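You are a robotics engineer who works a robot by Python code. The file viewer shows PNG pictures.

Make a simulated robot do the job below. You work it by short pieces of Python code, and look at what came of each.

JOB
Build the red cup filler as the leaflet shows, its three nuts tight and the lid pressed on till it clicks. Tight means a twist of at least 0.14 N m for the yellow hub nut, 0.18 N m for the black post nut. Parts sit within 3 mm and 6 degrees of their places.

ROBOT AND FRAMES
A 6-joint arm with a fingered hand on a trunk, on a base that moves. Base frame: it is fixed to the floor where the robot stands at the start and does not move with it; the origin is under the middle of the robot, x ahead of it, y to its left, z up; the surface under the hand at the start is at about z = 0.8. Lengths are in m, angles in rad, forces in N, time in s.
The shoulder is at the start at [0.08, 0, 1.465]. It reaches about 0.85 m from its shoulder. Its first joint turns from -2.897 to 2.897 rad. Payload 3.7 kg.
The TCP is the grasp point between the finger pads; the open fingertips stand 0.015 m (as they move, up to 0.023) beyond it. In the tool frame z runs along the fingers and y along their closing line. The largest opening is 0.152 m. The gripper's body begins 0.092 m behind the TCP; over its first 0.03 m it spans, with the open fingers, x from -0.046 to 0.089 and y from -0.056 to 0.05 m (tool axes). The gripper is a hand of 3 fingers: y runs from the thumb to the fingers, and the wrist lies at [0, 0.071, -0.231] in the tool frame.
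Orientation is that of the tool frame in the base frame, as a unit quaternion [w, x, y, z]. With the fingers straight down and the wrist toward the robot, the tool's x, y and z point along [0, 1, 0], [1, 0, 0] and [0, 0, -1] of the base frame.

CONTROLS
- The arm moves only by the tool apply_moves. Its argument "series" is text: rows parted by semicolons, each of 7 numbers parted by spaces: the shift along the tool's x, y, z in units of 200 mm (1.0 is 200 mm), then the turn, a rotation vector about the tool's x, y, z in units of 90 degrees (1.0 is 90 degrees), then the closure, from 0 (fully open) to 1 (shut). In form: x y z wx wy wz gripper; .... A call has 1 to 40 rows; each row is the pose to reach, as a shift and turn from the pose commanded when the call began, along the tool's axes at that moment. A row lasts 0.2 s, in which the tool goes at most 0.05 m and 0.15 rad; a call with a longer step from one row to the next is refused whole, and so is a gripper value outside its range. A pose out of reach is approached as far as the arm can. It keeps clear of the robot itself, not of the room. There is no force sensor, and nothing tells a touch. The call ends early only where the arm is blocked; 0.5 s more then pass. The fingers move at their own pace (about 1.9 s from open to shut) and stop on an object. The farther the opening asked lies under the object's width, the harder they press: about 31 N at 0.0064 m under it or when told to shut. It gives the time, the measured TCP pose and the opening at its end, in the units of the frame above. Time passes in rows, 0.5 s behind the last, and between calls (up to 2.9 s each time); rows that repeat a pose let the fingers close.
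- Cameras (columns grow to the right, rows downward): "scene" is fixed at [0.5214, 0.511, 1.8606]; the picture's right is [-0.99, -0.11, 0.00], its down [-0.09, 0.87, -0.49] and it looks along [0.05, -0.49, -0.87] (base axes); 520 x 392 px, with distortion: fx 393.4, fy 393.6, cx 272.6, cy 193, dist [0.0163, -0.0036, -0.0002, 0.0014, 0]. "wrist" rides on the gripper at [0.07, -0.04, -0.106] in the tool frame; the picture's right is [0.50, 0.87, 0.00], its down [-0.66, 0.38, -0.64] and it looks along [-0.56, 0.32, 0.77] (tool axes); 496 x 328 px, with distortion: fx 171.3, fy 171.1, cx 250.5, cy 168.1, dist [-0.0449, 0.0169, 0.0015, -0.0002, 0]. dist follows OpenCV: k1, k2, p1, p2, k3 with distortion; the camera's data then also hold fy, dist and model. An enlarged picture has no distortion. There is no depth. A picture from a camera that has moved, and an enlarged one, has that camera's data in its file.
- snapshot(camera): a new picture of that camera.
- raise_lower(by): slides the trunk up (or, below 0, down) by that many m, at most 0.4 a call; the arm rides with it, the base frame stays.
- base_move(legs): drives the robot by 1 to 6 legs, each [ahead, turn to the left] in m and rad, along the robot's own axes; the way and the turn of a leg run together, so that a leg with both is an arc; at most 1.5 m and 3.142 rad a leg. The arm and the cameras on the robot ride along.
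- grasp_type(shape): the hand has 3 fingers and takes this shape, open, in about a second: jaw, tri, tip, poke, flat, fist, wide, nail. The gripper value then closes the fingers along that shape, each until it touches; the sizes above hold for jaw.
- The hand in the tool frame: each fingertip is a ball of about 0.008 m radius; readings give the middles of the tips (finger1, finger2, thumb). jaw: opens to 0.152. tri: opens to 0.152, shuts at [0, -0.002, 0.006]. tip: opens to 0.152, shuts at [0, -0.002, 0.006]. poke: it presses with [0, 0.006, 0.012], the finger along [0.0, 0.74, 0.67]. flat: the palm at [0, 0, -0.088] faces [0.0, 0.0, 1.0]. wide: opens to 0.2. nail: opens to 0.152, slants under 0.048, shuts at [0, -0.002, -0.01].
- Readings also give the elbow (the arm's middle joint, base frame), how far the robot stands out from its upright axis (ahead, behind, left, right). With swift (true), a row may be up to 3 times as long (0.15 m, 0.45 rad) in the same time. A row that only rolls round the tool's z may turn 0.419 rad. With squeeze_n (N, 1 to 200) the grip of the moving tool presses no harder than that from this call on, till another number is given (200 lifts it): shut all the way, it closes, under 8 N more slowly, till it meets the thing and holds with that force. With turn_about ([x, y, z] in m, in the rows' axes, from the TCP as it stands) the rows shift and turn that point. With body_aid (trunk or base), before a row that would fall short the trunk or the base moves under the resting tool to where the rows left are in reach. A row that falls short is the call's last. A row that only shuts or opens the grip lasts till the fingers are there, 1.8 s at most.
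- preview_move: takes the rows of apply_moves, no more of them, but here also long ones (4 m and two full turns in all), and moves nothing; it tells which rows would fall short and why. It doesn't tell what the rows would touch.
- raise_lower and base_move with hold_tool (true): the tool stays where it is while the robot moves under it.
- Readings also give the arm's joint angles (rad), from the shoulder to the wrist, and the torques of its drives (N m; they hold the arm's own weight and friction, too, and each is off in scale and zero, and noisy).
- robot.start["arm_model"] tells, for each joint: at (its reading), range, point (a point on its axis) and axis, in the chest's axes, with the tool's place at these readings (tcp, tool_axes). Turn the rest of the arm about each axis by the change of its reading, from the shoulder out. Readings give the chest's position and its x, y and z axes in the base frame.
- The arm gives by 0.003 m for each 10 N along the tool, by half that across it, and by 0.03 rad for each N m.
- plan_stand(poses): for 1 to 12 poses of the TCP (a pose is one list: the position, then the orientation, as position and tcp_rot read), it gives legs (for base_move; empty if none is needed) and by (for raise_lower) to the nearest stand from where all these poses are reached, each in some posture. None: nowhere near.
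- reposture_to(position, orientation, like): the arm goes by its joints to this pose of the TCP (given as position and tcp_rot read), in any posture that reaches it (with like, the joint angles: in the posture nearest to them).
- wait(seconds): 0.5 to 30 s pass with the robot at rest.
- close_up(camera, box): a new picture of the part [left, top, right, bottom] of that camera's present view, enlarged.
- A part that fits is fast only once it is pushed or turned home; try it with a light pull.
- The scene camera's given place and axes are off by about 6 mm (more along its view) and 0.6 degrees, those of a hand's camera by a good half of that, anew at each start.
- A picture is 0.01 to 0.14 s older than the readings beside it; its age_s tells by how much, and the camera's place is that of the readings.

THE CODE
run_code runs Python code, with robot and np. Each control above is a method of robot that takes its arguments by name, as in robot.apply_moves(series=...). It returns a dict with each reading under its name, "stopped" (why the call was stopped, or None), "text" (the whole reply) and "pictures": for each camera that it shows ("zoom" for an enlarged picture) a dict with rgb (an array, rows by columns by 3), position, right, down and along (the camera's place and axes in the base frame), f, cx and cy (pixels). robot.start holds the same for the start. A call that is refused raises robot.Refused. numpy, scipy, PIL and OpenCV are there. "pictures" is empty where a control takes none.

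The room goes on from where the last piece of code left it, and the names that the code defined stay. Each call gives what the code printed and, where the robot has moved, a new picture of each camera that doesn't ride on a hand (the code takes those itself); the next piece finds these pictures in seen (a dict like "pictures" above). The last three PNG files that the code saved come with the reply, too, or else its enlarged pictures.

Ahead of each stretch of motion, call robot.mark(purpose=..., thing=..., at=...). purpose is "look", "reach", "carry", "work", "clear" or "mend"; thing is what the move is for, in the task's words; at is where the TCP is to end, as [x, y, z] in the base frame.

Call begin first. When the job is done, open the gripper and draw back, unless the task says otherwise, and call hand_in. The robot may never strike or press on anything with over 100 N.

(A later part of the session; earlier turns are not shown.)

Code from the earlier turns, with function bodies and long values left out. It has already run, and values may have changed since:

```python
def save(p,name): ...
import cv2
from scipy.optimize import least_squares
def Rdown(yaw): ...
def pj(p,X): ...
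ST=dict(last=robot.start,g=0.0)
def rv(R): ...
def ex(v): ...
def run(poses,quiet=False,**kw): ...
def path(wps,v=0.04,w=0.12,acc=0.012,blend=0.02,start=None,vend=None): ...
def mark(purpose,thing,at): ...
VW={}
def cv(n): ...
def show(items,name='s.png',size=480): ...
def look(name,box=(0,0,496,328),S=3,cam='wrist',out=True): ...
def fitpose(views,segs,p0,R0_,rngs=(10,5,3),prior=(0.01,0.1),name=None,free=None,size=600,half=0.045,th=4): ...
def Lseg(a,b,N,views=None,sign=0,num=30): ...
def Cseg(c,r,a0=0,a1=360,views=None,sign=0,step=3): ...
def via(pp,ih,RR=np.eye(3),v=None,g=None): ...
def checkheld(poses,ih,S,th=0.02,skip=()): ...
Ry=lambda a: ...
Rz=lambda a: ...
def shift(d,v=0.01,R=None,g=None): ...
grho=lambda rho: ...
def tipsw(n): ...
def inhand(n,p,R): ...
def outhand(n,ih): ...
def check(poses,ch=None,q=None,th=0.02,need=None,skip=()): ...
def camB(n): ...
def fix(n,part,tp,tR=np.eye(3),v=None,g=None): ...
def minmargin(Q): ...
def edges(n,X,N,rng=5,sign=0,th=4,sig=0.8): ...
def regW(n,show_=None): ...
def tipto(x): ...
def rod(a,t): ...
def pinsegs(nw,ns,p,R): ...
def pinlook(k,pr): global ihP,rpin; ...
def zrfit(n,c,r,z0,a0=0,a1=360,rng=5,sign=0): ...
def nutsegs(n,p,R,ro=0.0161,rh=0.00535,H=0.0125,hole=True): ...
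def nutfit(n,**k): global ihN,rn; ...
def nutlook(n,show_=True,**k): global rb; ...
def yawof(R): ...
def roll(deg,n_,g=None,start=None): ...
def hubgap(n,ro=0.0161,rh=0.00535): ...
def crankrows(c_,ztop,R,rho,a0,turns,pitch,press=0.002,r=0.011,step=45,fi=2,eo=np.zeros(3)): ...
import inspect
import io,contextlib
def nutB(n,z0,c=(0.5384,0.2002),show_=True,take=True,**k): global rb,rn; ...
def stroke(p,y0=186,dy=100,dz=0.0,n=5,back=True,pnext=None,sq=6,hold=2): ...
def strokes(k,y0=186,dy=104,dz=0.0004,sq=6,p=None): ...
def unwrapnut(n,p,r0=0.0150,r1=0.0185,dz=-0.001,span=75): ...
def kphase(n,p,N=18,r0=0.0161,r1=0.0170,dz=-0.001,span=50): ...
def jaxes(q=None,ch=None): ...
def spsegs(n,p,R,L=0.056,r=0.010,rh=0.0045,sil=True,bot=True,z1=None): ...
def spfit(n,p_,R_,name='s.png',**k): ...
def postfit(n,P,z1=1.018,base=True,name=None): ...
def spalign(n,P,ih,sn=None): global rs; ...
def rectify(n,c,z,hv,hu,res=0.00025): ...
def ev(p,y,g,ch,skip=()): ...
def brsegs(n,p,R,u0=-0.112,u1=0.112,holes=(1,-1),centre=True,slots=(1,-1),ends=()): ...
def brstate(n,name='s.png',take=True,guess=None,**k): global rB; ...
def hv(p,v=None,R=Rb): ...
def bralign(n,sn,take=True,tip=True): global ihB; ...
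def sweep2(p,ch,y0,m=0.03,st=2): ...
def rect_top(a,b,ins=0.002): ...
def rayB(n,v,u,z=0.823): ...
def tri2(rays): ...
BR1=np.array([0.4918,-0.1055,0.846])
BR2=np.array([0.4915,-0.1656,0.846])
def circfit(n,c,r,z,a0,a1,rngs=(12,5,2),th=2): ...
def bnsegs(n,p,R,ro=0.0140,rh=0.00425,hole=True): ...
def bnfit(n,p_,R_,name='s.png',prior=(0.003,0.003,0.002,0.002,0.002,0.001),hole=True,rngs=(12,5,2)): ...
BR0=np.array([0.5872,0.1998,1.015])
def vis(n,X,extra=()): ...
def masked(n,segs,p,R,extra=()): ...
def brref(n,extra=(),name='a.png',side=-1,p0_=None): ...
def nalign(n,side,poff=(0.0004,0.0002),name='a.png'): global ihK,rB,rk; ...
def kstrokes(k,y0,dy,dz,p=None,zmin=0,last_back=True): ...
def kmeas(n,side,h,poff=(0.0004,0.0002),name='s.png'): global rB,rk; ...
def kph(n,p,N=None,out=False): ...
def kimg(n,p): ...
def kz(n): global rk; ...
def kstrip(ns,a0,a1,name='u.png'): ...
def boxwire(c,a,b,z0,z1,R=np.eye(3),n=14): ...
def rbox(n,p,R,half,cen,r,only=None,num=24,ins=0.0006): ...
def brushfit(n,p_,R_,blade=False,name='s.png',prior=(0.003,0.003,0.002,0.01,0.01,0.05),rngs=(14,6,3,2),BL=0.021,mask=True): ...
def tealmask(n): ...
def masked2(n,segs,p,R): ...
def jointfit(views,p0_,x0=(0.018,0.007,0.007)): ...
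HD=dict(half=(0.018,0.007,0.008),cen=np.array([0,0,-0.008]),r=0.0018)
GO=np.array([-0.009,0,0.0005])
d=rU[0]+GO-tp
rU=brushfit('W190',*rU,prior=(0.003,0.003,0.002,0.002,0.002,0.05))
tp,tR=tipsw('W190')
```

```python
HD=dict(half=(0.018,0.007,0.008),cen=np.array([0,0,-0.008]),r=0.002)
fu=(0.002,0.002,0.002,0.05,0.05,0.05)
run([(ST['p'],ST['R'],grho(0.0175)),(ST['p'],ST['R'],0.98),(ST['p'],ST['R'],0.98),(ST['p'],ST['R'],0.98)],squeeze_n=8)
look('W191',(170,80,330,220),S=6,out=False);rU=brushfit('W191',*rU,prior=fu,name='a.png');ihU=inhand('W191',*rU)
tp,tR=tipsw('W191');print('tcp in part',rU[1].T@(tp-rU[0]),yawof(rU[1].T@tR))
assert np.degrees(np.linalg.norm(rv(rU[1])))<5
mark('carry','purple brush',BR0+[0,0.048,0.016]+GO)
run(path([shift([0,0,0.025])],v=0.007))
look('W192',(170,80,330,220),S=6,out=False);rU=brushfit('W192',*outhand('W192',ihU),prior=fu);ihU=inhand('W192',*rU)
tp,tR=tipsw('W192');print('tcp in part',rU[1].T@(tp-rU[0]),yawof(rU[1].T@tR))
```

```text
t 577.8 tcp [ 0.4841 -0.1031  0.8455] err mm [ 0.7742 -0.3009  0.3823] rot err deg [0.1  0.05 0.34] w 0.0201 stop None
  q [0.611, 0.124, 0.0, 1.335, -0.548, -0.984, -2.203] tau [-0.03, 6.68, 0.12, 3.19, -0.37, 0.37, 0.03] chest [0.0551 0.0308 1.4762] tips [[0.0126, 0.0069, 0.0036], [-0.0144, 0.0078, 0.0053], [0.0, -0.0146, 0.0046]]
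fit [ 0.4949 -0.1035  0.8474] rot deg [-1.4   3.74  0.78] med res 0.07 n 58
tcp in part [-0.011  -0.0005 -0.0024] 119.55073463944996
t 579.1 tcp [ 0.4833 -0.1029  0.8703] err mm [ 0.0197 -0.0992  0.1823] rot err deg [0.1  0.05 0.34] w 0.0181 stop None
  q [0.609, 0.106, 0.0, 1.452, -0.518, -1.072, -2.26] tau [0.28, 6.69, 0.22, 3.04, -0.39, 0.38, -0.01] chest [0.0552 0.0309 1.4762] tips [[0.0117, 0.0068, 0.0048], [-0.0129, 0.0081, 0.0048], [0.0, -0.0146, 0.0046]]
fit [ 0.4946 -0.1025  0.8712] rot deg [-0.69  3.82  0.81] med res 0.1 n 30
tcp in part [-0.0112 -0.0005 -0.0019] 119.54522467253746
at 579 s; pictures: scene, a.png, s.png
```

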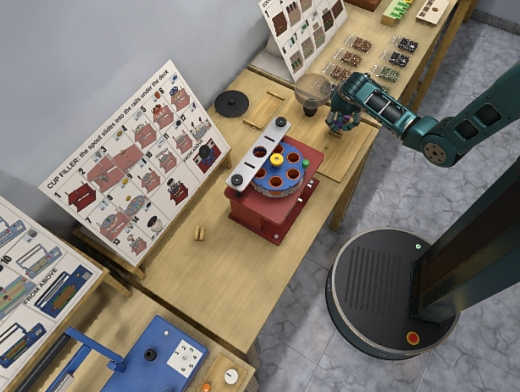

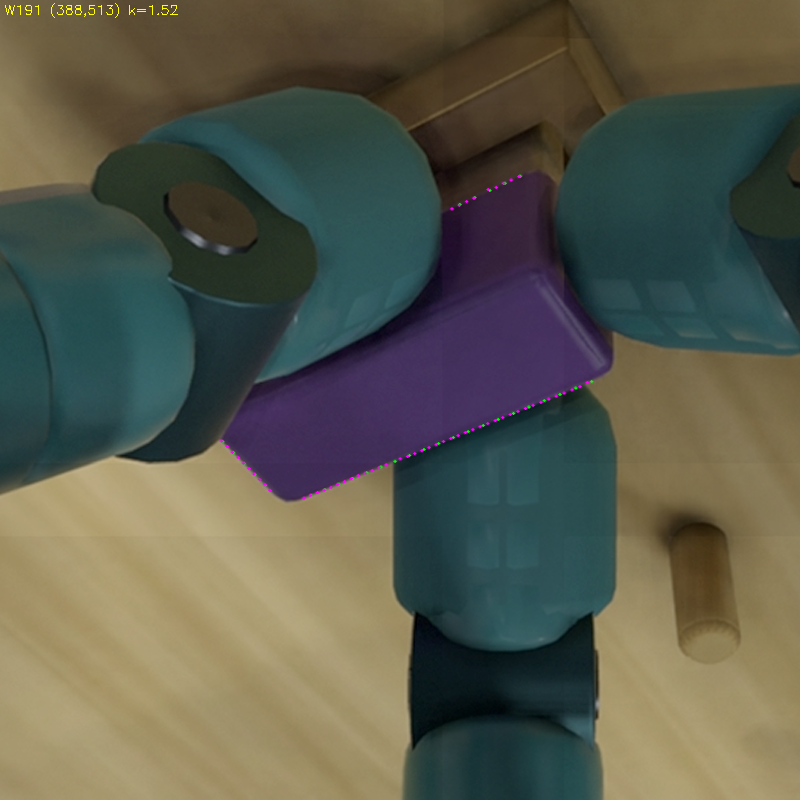

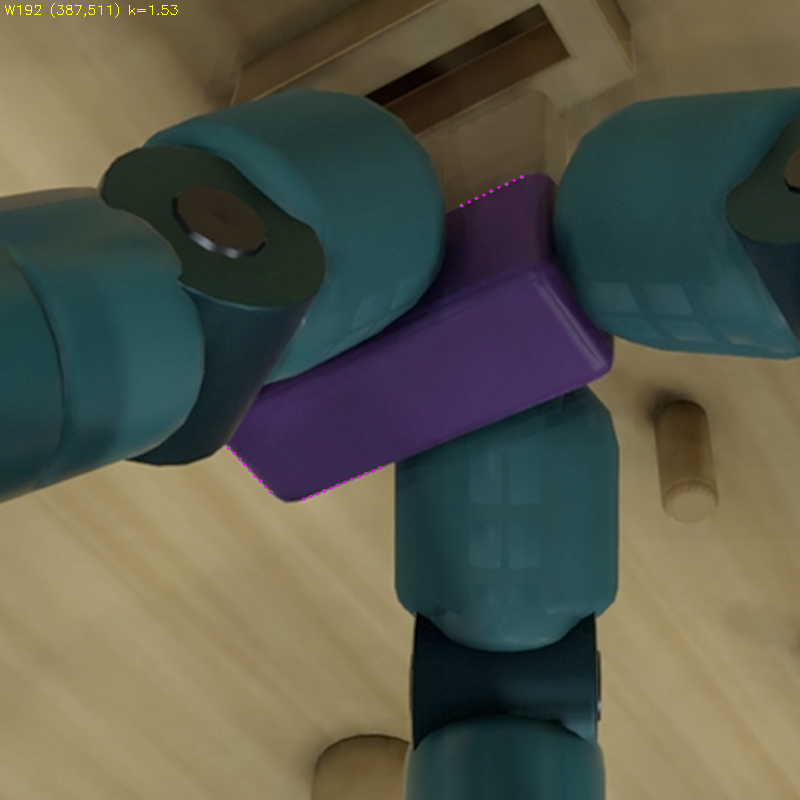

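```python
HU=[(x,0,z,0.007) for x in (-0.011,0,0.011) for z in (-0.008,-0.02,-0.029)]
p0=ST['p'].copy();SL=BR0+[0.0004,0.048,0]
tp,tR,_=via(SL+[-0.0008,0,0.035+0.009],ihU,Ry(1.0))
ps=path([(p0+[-0.003,0.004,0.07],Rdown(120),None,0.03),(np.array([0.485,-0.02,1.04]),Rdown(126),None),(np.array([0.545,0.13,1.085]),Rdown(134),None),(tp+[-0.004,-0.01,0.018],Rz(5)@tR,None),(tp,tR,None,0.015)],v=0.04,acc=0.01,blend=0.02)
Q=check([(p,R,grho(0.015)) for p,R,g in ps],skip=('br1','hold1'),need=0.003);checkheld(ps,ihU,HU,skip=('br1','hold1'));print(minmargin(Q),len(ps));assert minmargin(Q)>0.02
run(ps)
look('W193',(130,40,370,230),S=6,out=False);look('S193',(225,135,280,190),S=6,cam='scene',out=False)
p_,R_=outhand('W193',ihU)
def bw(p_,R_,BL=0.019): return [boxwire(p_,0.018,0.007,0,-0.016,R_),boxwire(p_,0.015,0.003,-0.016,-0.016-BL,R_)]
show([('W193',p_-[0,0,0.02],0.04,bw(p_,R_)),('S193',p_-[0,0,0.02],0.04,bw(p_,R_)),('W193',p_-[0,0,0.02],0.04),('S193',p_-[0,0,0.02],0.04)],'s.png',size=600)
```

```text
rows 17 ik err 1e-05 limit margin 0.121 max step 0.13 end q [-0.25  0.59  0.    1.41 -0.75 -1.88 -1.79]
  near: {}
  held near: {'bridge': (np.float64(7.8), 16)}
0.12063302755097549 17
t 583.1 tcp [0.5766 0.2475 1.0579] err mm [1.0084 0.2219 0.625 ] rot err deg [-0.14  0.25  0.31] w 0.0188 stop None
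  q [-0.246, 0.592, 0.0, 1.401, -0.754, -1.881, -1.798] tau [-0.54, 11.64, 0.54, 2.69, -0.48, 0.28, -0.06] chest [0.0553 0.031  1.4762] tips [[0.0117, 0.0068, 0.0048], [-0.0129, 0.0081, 0.0048], [0.0, -0.0146, 0.0046]]
at 583 s; pictures: scene, s.png
```

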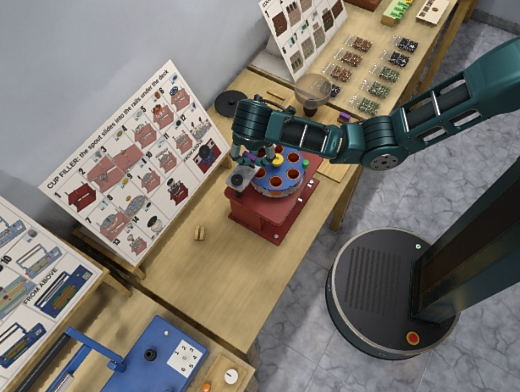

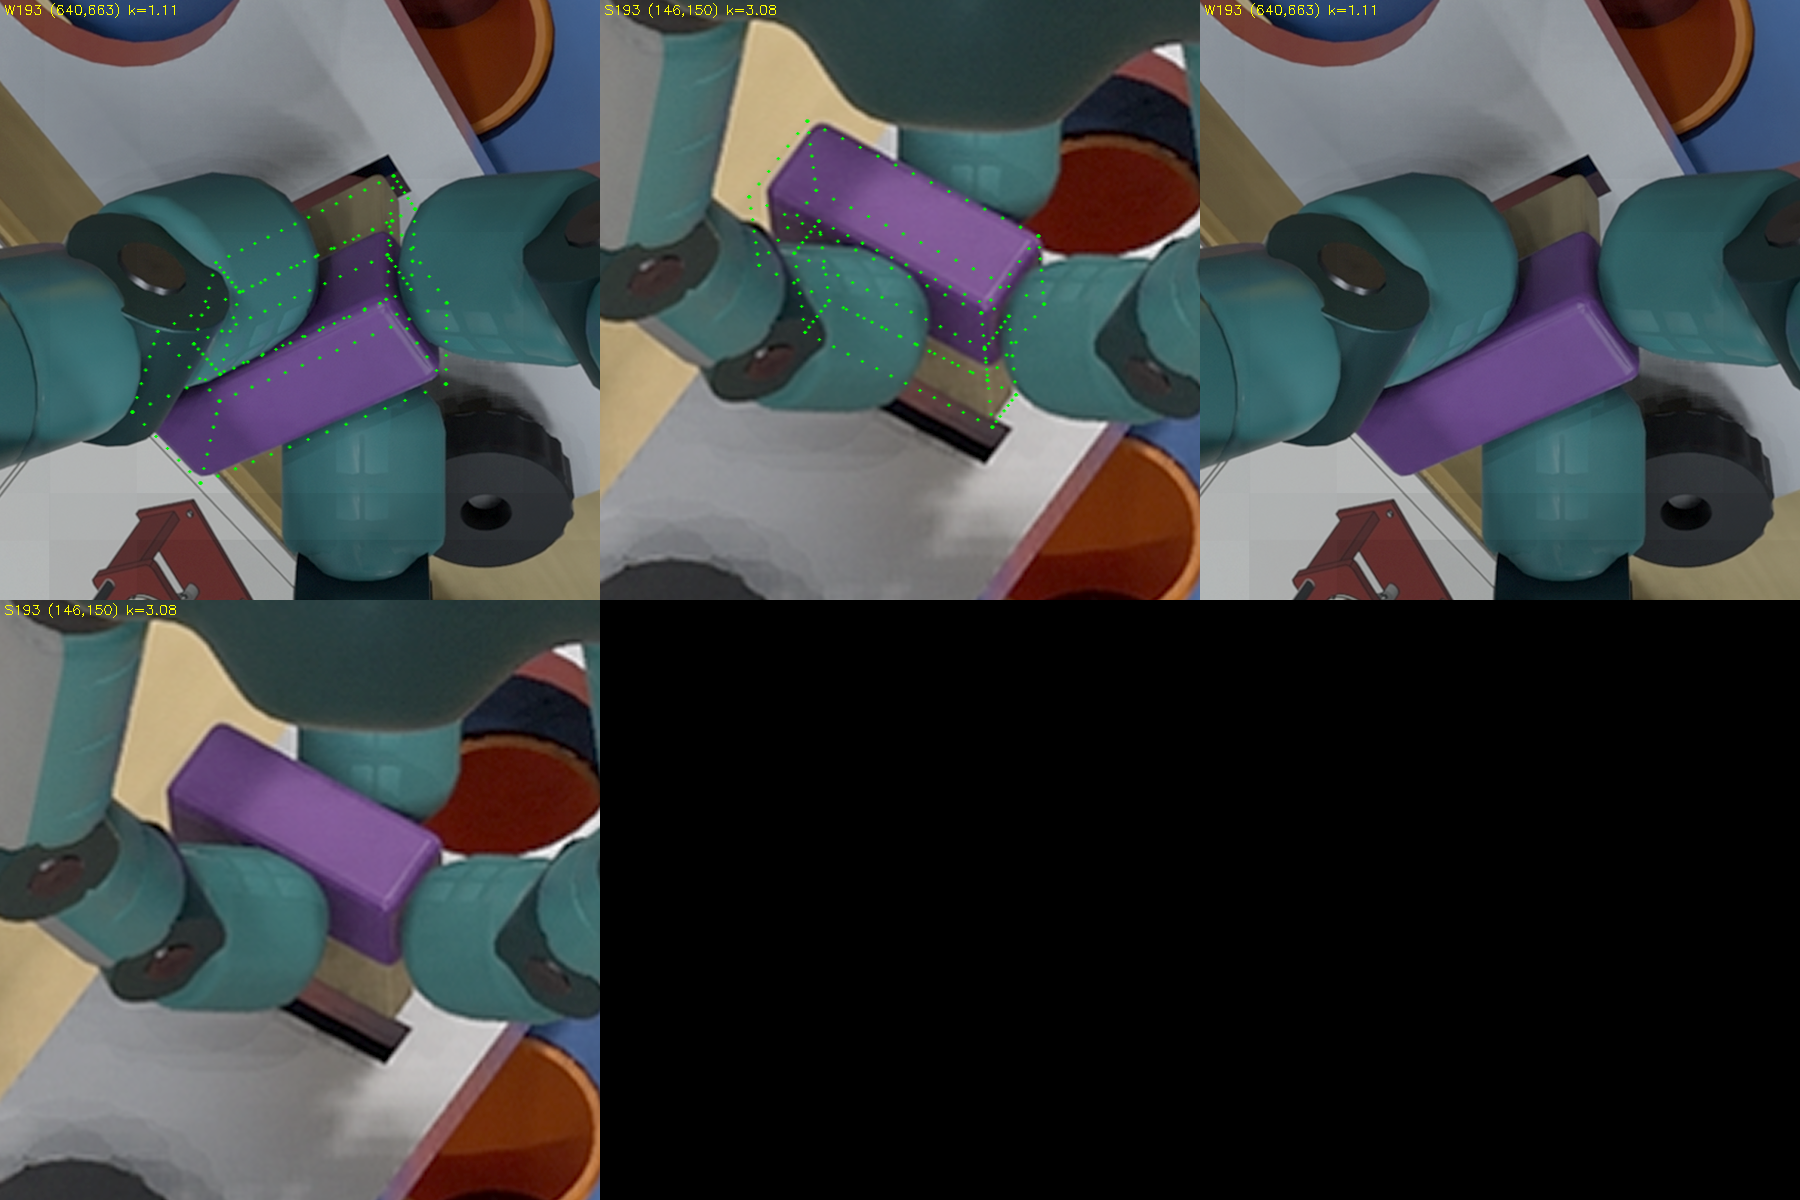

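```python
def redge(c,half,cen,r,ax,s,lo,hi):
    """silhouette of one rounded edge; c camera in part frame; s signs of the other two axes"""
    h=np.array(half)-r;i,j=[k for k in range(3) if k!=ax];q=np.zeros(3);q[i]=s[0]*h[i];q[j]=s[1]*h[j];e=np.eye(3)[ax]
    N=np.cross(e,q+cen-c);N/=np.linalg.norm(N);N*=np.sign(N[i]*s[0]+N[j]*s[1]);t=np.linspace(lo,hi,max(6,int((hi-lo)/0.0005)))
    return cen+q+r*N+np.outer(t,e),np.tile(N,(len(t),1))
BLd=dict(a=0.015,b=0.003,L=0.019,r=0.0008)
def bredges(kind,c,blade=True):
    H=((0.018,0.007,0.008),np.array([0,0,-0.008]),0.002);B=((BLd['a'],BLd['b'],BLd['L']/2),np.array([0,0,-0.016-BLd['L']/2]),BLd['r'])
    if kind=='wrist':
        E=[(H,0,(1,1),-0.015,0.015),(H,1,(1,1),-0.001,0.0045),(H,0,(-1,-1),-0.015,-0.008),(H,2,(-1,1),0.003,0.006)]
        if blade: E+=[(B,0,(-1,-1),-0.0135,-0.005),(B,1,(-1,-1),-0.002,0.002),(B,2,(-1,1),-0.0085,-0.004)]
    else:
        E=[(H,0,(-1,1),-0.015,0.015),(H,1,(1,1),-0.0045,0.0045),(H,0,(1,-1),-0.015,-0.008),(H,2,(1,1),0.0,0.006)]
        if blade: E+=[(B,0,(1,-1),-0.0135,-0.003),(B,1,(-1,-1),-0.002,0.002)]
    return [redge(c,*b,ax,s,lo,hi) for b,ax,s,lo,hi in E]
def slotreg(n,side):
    p_=BR0.copy();R_=Rz(-0.1);y=side*0.048
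    L=lambda a,b,N,k=14:Lseg(np.array(a,float),np.array(b,float),np.array(N,float),num=k)
    if VW[n]['cam']=='wrist':
        sg=[L([-0.0145,y-0.0034,0],[-0.003,y-0.0034,0],[0,-1,0]),L([-0.0155,y-0.0028,0],[-0.0155,y+0.0028,0],[-1,0,0],8),L([-0.026,y-0.07,0],[-0.026,y,0],[-1,0,0],40),L([0.026,y-0.07,0],[0.026,y-0.02,0],[1,0,0],30)]
        sg+=[Cseg([0,0,0],0.0184,step=4)] if side>0 else [L([-0.016,-0.122,0],[0.016,-0.122,0],[0,-1,0])]
    else:
        sg=[L([-0.0145,y+0.0034,0],[-0.001,y+0.0034,0],[0,1,0]),L([-0.0155,y-0.0028,0],[-0.0155,y+0.0028,0],[-1,0,0],8),L([-0.026,y,0],[-0.026,y+0.06,0],[-1,0,0],40),L([0.026,y+0.025,0],[0.026,y+0.06,0],[1,0,0],30)]
        if side<0: sg+=[Cseg([0,0,0],0.0184,step=4)]
    with contextlib.redirect_stdout(io.StringIO()):
        return fitpose([n],sg,p_,R_,rngs=(10,5,2),prior=(0.003,0.003,0.001 if VW[n]['cam']=='wrist' else 0.0001,0.001,0.001,0.003),th=3)
def brushjoint(nw,ns,side,ih,blade=True,name='s.png',freeL=False):
    F={n:slotreg(n,side) for n in (nw,ns)};pw,Rw=outhand(nw,ih);p=F[nw][1].T@(pw-F[nw][0]);R=F[nw][1].T@Rw;p0_,R0_=p.copy(),R.copy()
    W=lambda n,p,R,X:F[n][0]+(p+X@R.T)@F[n][1].T
    cam=lambda n,p,R:R.T@(F[n][1].T@(camB(n)-F[n][0])-p)
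    for rng in (10,5,3,2):
        obs=[]
        for n in F:
            for k,(X,N) in enumerate(bredges(VW[n]['cam'],cam(n,p,R),blade)):
                e=edges(n,W(n,p,R,X),N@(F[n][1]@R).T,rng=rng if n==nw else max(2,rng*0.6),th=2.5)
                if len(e)>1: obs.append((n,k,e))
        def f(x):
            pp=p+x[:3];RR=ex(x[3:6])@R
            if freeL: BLd['L']=x[6]
            S={n:bredges(VW[n]['cam'],cam(n,pp,RR),blade) for n in F};r=[]
            for n,k,e in obs:
                U=pj(cv(n),W(n,pp,RR,S[n][k][0][[0,-1]]));t=(U[1]-U[0])/np.linalg.norm(U[1]-U[0]);d=e-U[0];r.append((d[:,0]*t[1]-d[:,1]*t[0])*(1 if n==nw else 1.5))
            return np.concatenate(r+[(pp-p0_)/0.003,rv(RR@R0_.T)/0.06])
        s=least_squares(f,np.r_[np.zeros(6),[BLd['L']] if freeL else []],x_scale=1e-3,loss='cauchy');f(s.x);p=p+s.x[:3];R=ex(s.x[3:6])@R
    foot=p+R@[0,0,-0.016-BLd['L']]-[0,side*0.048,0]
    print(nw,'foot-slot mm',(foot*1000).round(2),'top',((p-[0,side*0.048,0])*1000).round(2),'rot',np.degrees(rv(R)).round(2),'res',np.median(np.abs(s.fun)).round(2),'L',round(BLd['L'],4),'reg',[(F[n][0]-BR0).round(4) for n in F])
    if name:
        sl=np.array([[x,side*0.048+y,0] for x in (-0.0155,0.0155) for y in np.linspace(-0.0034,0.0034,5)]+[[x,side*0.048+y,0] for x in np.linspace(-0.0155,0.0155,16) for y in (-0.0034,0.0034)])
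        show([(n,W(n,p,R,np.array([[0,0,-0.018]]))[0],0.032,[F[n][0]+sl@F[n][1].T]+[W(n,p,R,X) for X,N in bredges(VW[n]['cam'],cam(n,p,R),blade)]+[e for m,k,e in obs if m==n]) for n in F],name,size=750)
    pose=(F[nw][0]+F[nw][1]@p,F[nw][1]@R);return pose,F[nw],foot,R
rU,Fw,foot,Rrel=brushjoint('W193','S193',1,ihU,freeL=True)
```

```text
W193 foot-slot mm [-0.04 -0.25  3.72] top [-1.41 -1.78 43.72] rot [ 2.19 -1.95 -0.32] res 0.28 L 0.0241 reg [array([-0.0002, -0.    ,  0.0018]), array([ 0.0012, -0.0003,  0.    ])]
at 583 s; pictures: s.png
```

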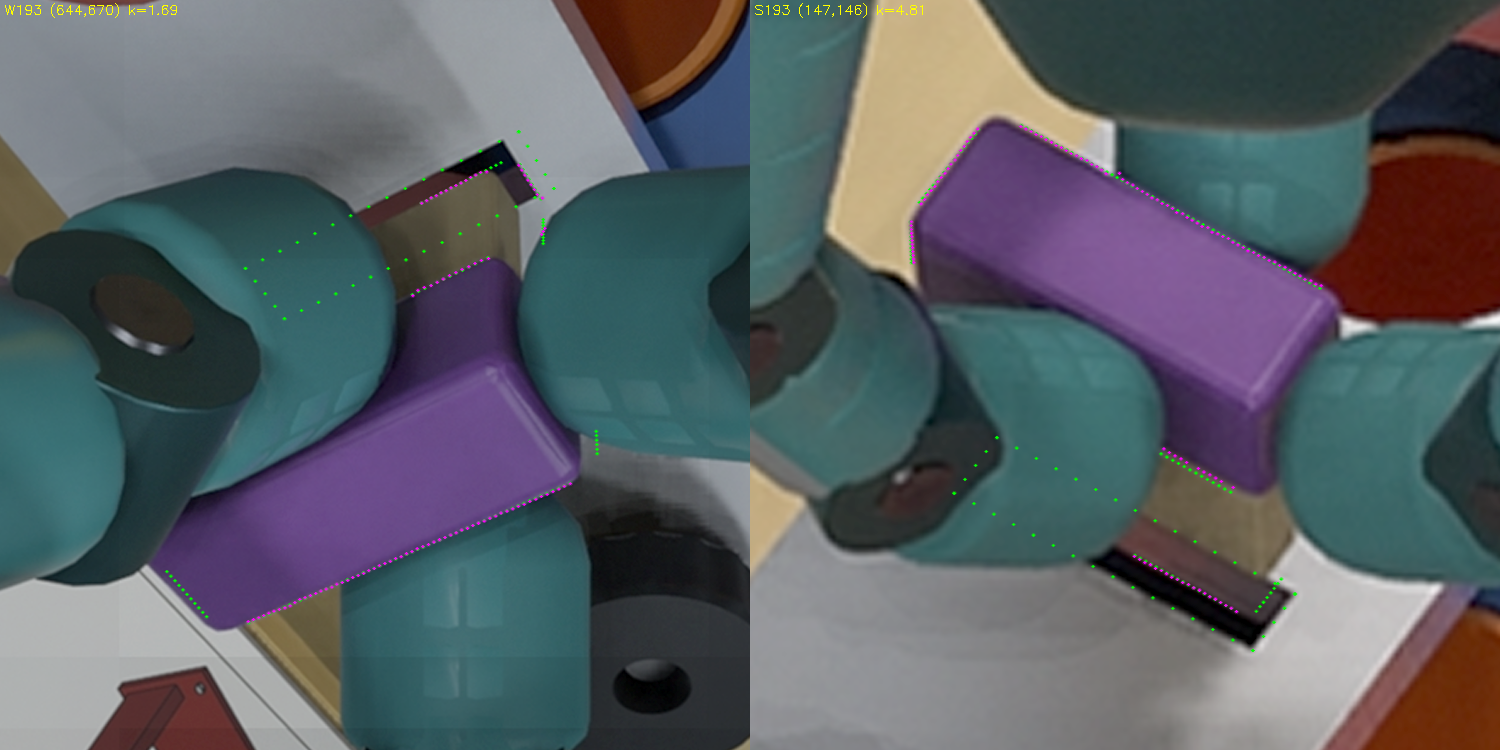

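```python
BLd['L']=0.019
def slotreg(n,side,name=None):
    p_=BR0.copy();R_=Rz(-0.1);y=side*0.048
    L=lambda a,b,N,k=14,sign=0:Lseg(np.array(a,float),np.array(b,float),np.array(N,float),num=k,sign=sign)
    if VW[n]['cam']=='wrist':
        sg=[L([-0.0135,y-0.0034,0],[-0.003,y-0.0034,0],[0,-1,0],sign=1),L([-0.0155,y-0.0024,0],[-0.0155,y+0.0024,0],[-1,0,0],12,1),L([-0.026,y-0.06,0],[-0.026,y-0.002,0],[-1,0,0],40,-1),L([0.026,y-0.06,0],[0.026,y-0.02,0],[1,0,0],30,-1)]
        sg+=[Cseg([0,0,0],0.0184,step=4,sign=1)] if side>0 else [L([-0.016,-0.122,0],[0.016,-0.122,0],[0,-1,0],sign=-1)]
        rg=(25,10,4,2)
    else:
        sg=[L([-0.0145,y+0.0034,0],[-0.001,y+0.0034,0],[0,1,0],sign=1),L([-0.0155,y-0.0028,0],[-0.0155,y+0.0028,0],[-1,0,0],8,1),L([-0.026,y,0],[-0.026,y+0.06,0],[-1,0,0],40,-1),L([0.026,y+0.025,0],[0.026,y+0.06,0],[1,0,0],30)]
        if side<0: sg+=[Cseg([0,0,0],0.0184,step=4,sign=1)]
        rg=(6,3,2)
    return fitpose([n],sg,p_,R_,rngs=rg,prior=(0.003,0.003,0.002 if VW[n]['cam']=='wrist' else 0.0001,0.001,0.001,0.003),th=3,name=name,half=0.09,size=900)
slotreg('W193',1,'a.png');save(VW['W193'],'b.png')
```

```text
fit [0.5891 0.2004 1.0155] rot deg [-0.02 -0.03 -0.2 ] med res 0.21 n 186
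at 583 s; pictures: a.png, b.png
```

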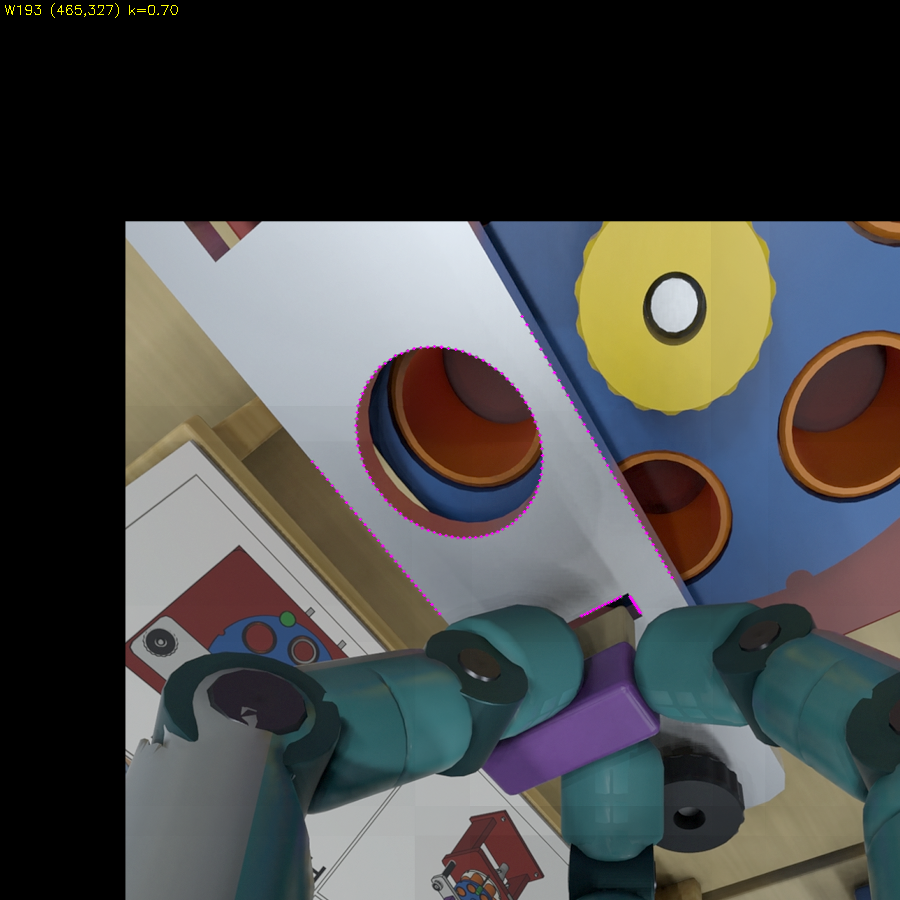

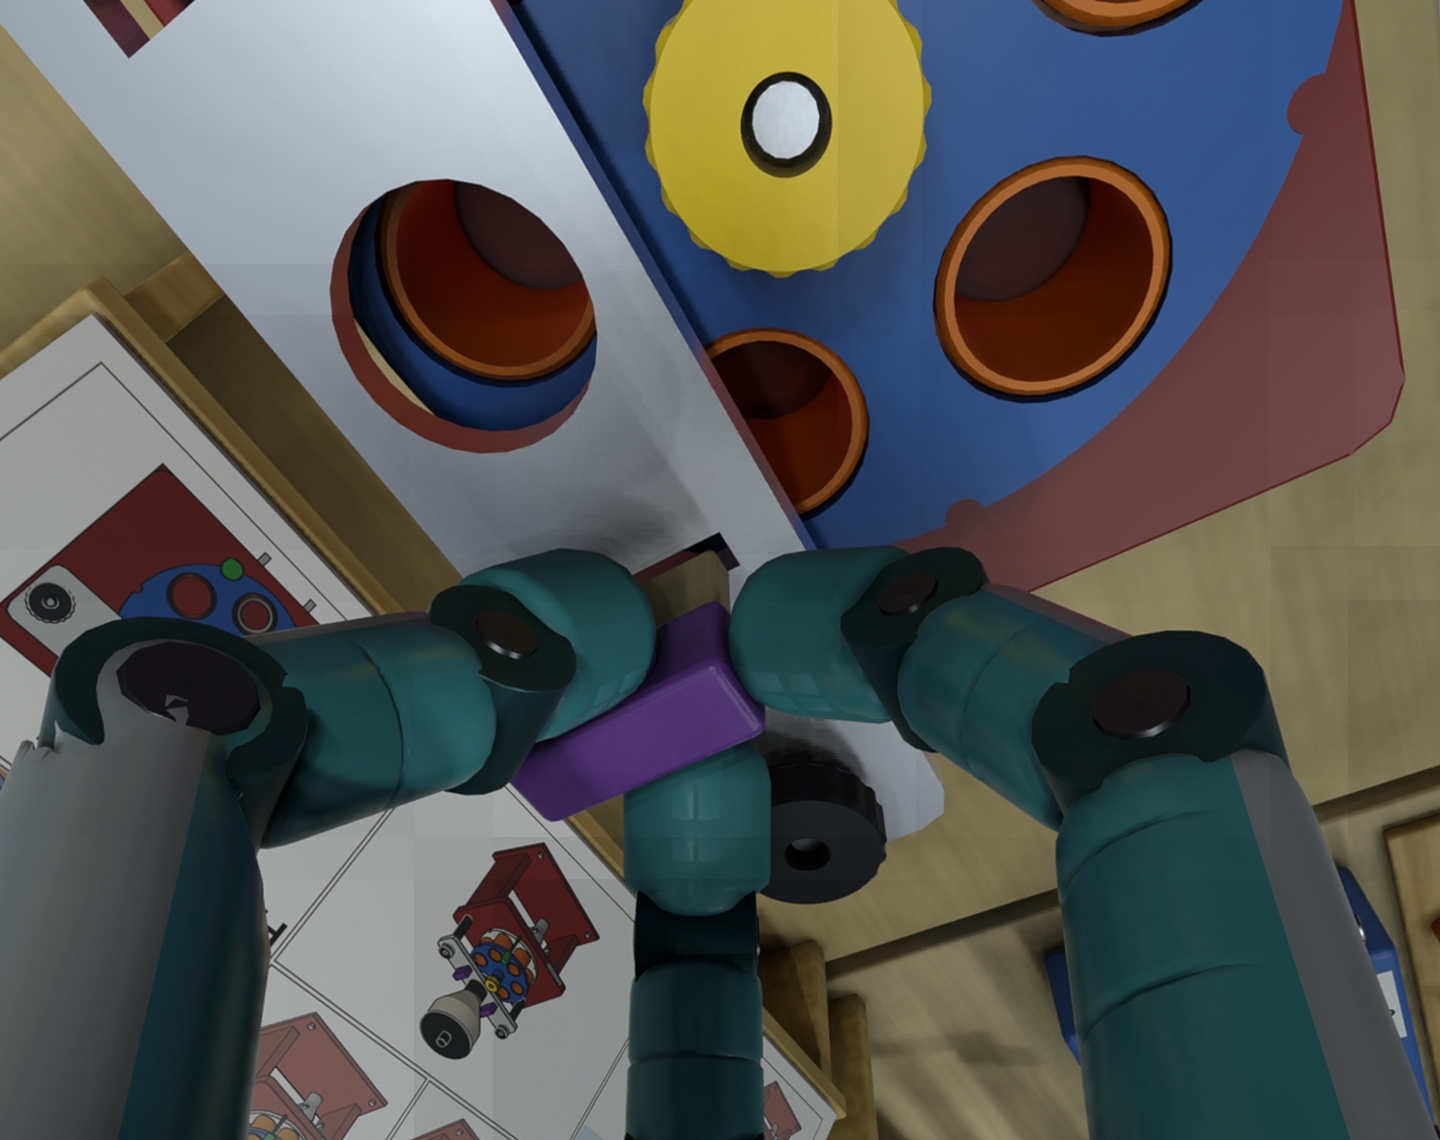

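```python
_sr=slotreg
def slotreg(n,side,name=None):
    with contextlib.redirect_stdout(io.StringIO()): return _sr(n,side,name)
ih1=(ihU[0].copy(),ihU[1])
rU,Fw,foot,Rrel=brushjoint('W193','S193',1,ih1,blade=False,name='a.png');ih1=inhand('W193',*rU)
rU,Fw,foot,Rrel=brushjoint('W193','S193',1,ih1,blade=False,name='a.png');ih1=inhand('W193',*rU)
Fs=slotreg('S193',1);pb=Fw[1].T@(rU[0]-Fw[0])
show([('W193',rU[0]+[-0.008,0,-0.028],0.016,[boxwire(rU[0],0.015,0.003,-0.025,-0.035,rU[1],n=24)]),('S193',Fs[0]+pb+[-0.008,0,-0.028],0.016,[boxwire(Fs[0]+Fs[1]@pb,0.015,0.003,-0.025,-0.035,Fs[1]@Rrel,n=24)])],'b.png',size=750)
```

```text
W193 foot-slot mm [-0.82 -2.    9.03] top [-1.57 -1.33 44.01] rot [-1.1  -1.22 -0.15] res 0.25 L 0.019 reg [array([0.0019, 0.0006, 0.0005]), array([ 0.0012, -0.0003,  0.    ])]
W193 foot-slot mm [-0.82 -2.02  9.03] top [-1.57 -1.32 44.01] rot [-1.14 -1.23 -0.16] res 0.24 L 0.019 reg [array([0.0019, 0.0006, 0.0005]), array([ 0.0012, -0.0003,  0.    ])]
at 583 s; pictures: a.png, b.png
```

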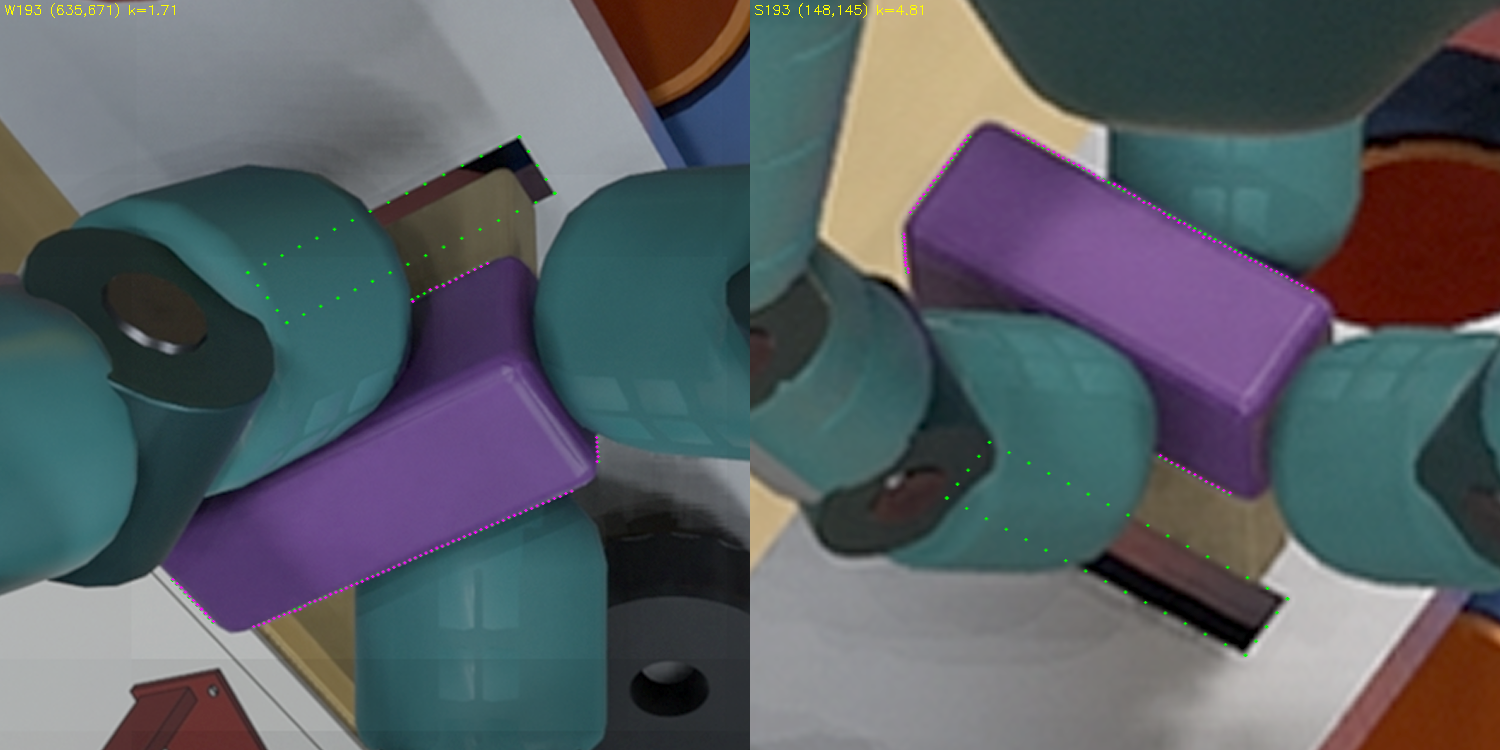

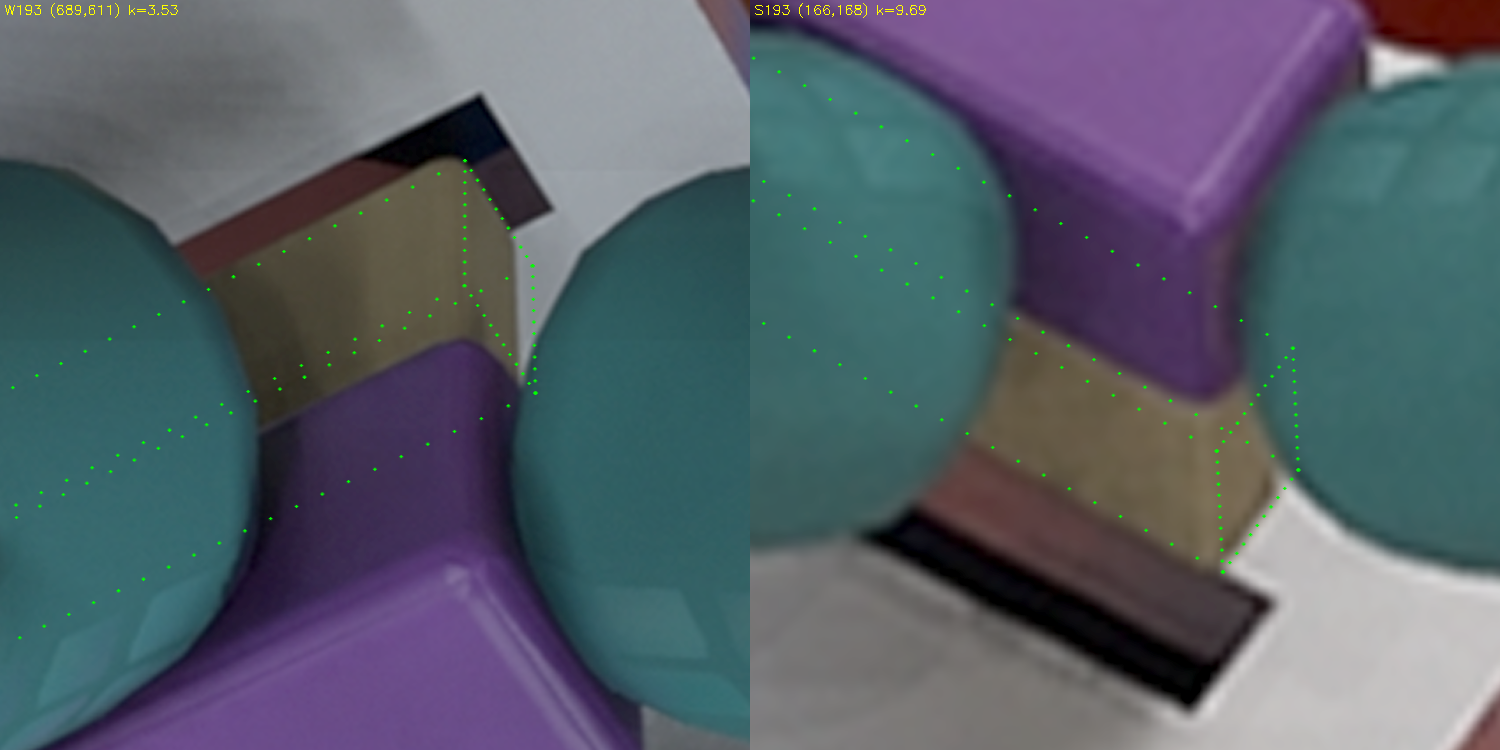

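```python
src=inspect.getsource(brushjoint).replace("for rng in (10,5,3,2):","for rng in rngs:").replace("freeL=False)","freeL=False,rngs=(10,5,3,2))")
exec(src)
BLd.update(L=0.0212,r=0.0012)
rU,Fw,foot,Rrel=brushjoint('W193','S193',1,ih1,freeL=True,rngs=(4,3,2));ihU=inhand('W193',*rU)
```

```text
W193 foot-slot mm [-0.56 -2.31  7.43] top [-1.58 -1.28 44.01] rot [-1.61 -1.59 -0.34] res 0.21 L 0.0206 reg [array([0.0019, 0.0006, 0.0005]), array([ 0.0012, -0.0003,  0.    ])]
at 583 s; pictures: s.png
```

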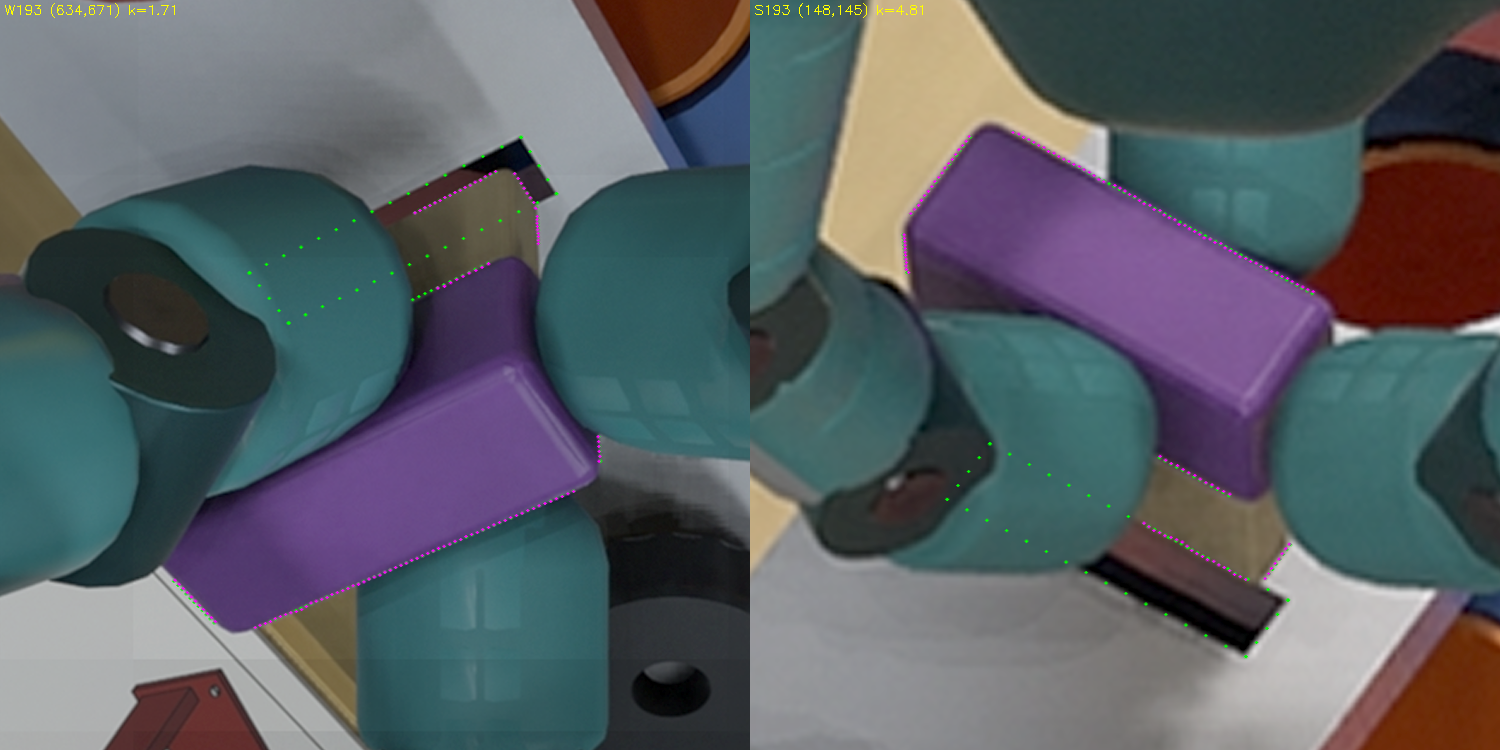

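```python
def overslot(n,side,hfoot,v=0.004):
    return fix(n,rU,Fw[0]+Fw[1]@[0,side*0.048,hfoot+0.016+BLd['L']],Fw[1],v)
w_=overslot('W193',1,0.0017);print(w_[0]-ST['p'])
run(path([w_],v=0.004,w=0.02))
look('W194',(130,40,370,230),S=6,out=False);look('S194',(225,135,280,190),S=6,cam='scene',out=False)
rU,Fw,foot,Rrel=brushjoint('W194','S194',1,ihU,rngs=(4,3,2));ihU=inhand('W194',*rU)
```

```text
[ 0.0015  0.0013 -0.0054]
t 584.0 tcp [0.5762 0.2478 1.0536] err mm [-0.8701 -0.7598  1.7344] rot err deg [0.02 0.22 0.03] w 0.0188 stop None
  q [-0.227, 0.6, 0.0, 1.377, -0.707, -1.873, -1.794] tau [0.05, 10.98, 0.33, 3.23, -0.5, 0.1, -0.03] chest [0.0554 0.0309 1.4762] tips [[0.0117, 0.0068, 0.0048], [-0.0129, 0.0081, 0.0048], [0.0, -0.0146, 0.0046]]
W194 foot-slot mm [-0.06  0.12  1.87] top [-0.4  -0.22 38.48] rot [ 0.53 -0.54 -0.42] res 0.26 L 0.0206 reg [array([0.0012, 0.0004, 0.0007]), array([ 0.0012, -0.0002,  0.    ])]
at 584 s; pictures: scene, s.png
```

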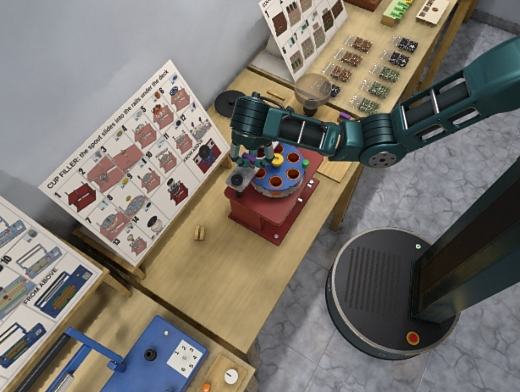

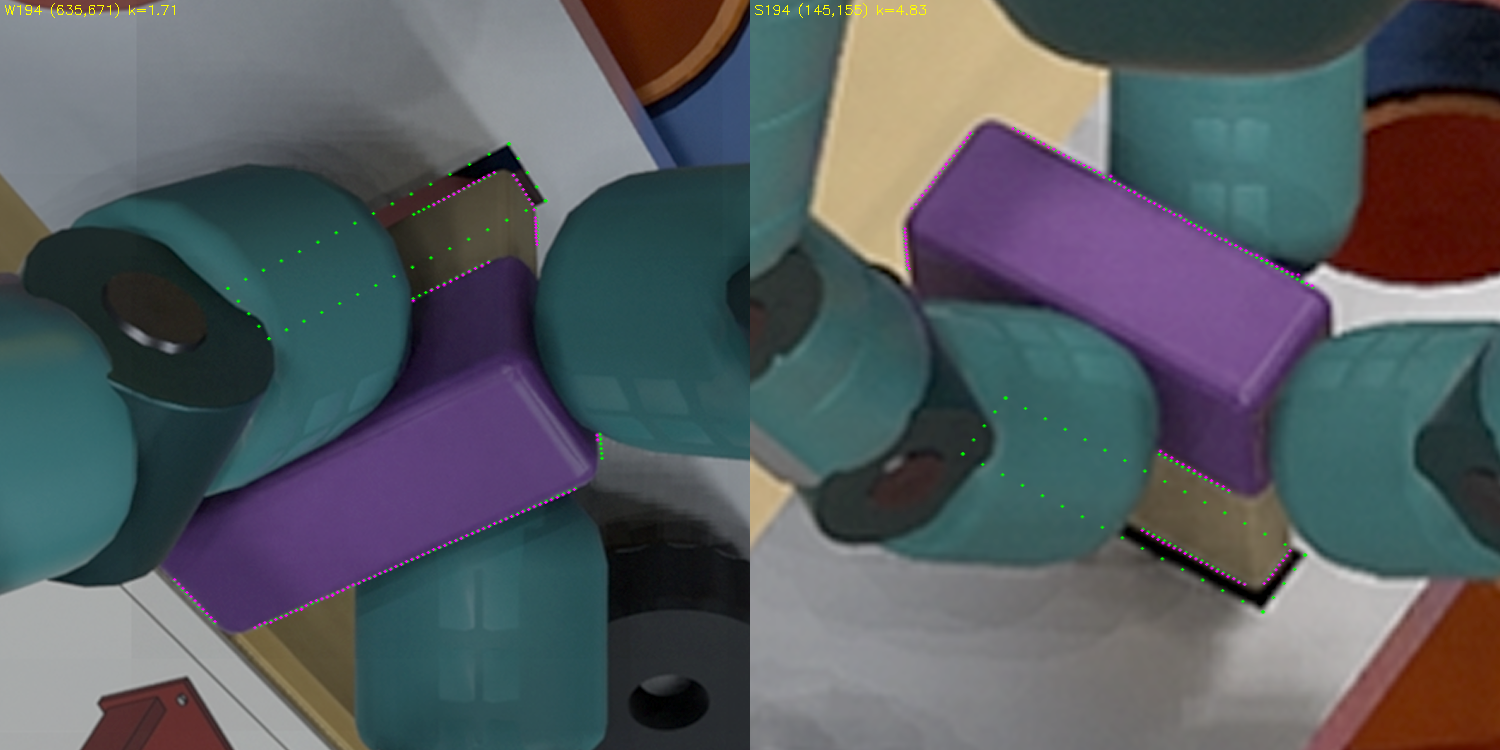

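```python
R1=Rz(0.3)@ST['R']
run(path([(ST['p']+[0.0001,0,-0.008],R1,None)],v=0.003))
look('W195',(130,40,370,230),S=6,out=False);look('S195',(225,135,280,190),S=6,cam='scene',out=False)
rU,Fw,foot,Rrel=brushjoint('W195','S195',1,ihU,rngs=(5,3,2),blade=False);print(inhand('W195',*rU)[0]-ihU[0])
```

```text
t 585.1 tcp [0.5764 0.2476 1.0444] err mm [-0.7533 -0.99    0.5344] rot err deg [-0.24  0.21  0.19] w 0.0184 stop None
  q [-0.229, 0.593, 0.0, 1.358, -0.702, -1.848, -1.782] tau [-0.66, 10.83, 0.19, 2.77, -0.51, 0.06, -0.16] chest [0.0553 0.031  1.4762] tips [[0.0117, 0.0068, 0.0048], [-0.0129, 0.0081, 0.0048], [0.0, -0.0146, 0.0046]]
W195 foot-slot mm [-0.08  0.28 -6.39] top [-0.08  0.16 30.21] rot [0.19 0.   0.07] res 0.2 L 0.0206 reg [array([ 0.0005, -0.0002,  0.0007]), array([ 0.0013, -0.0001, -0.    ])]
[-0.0001 -0.0001 -0.    ]
at 585 s; pictures: scene, s.png
```

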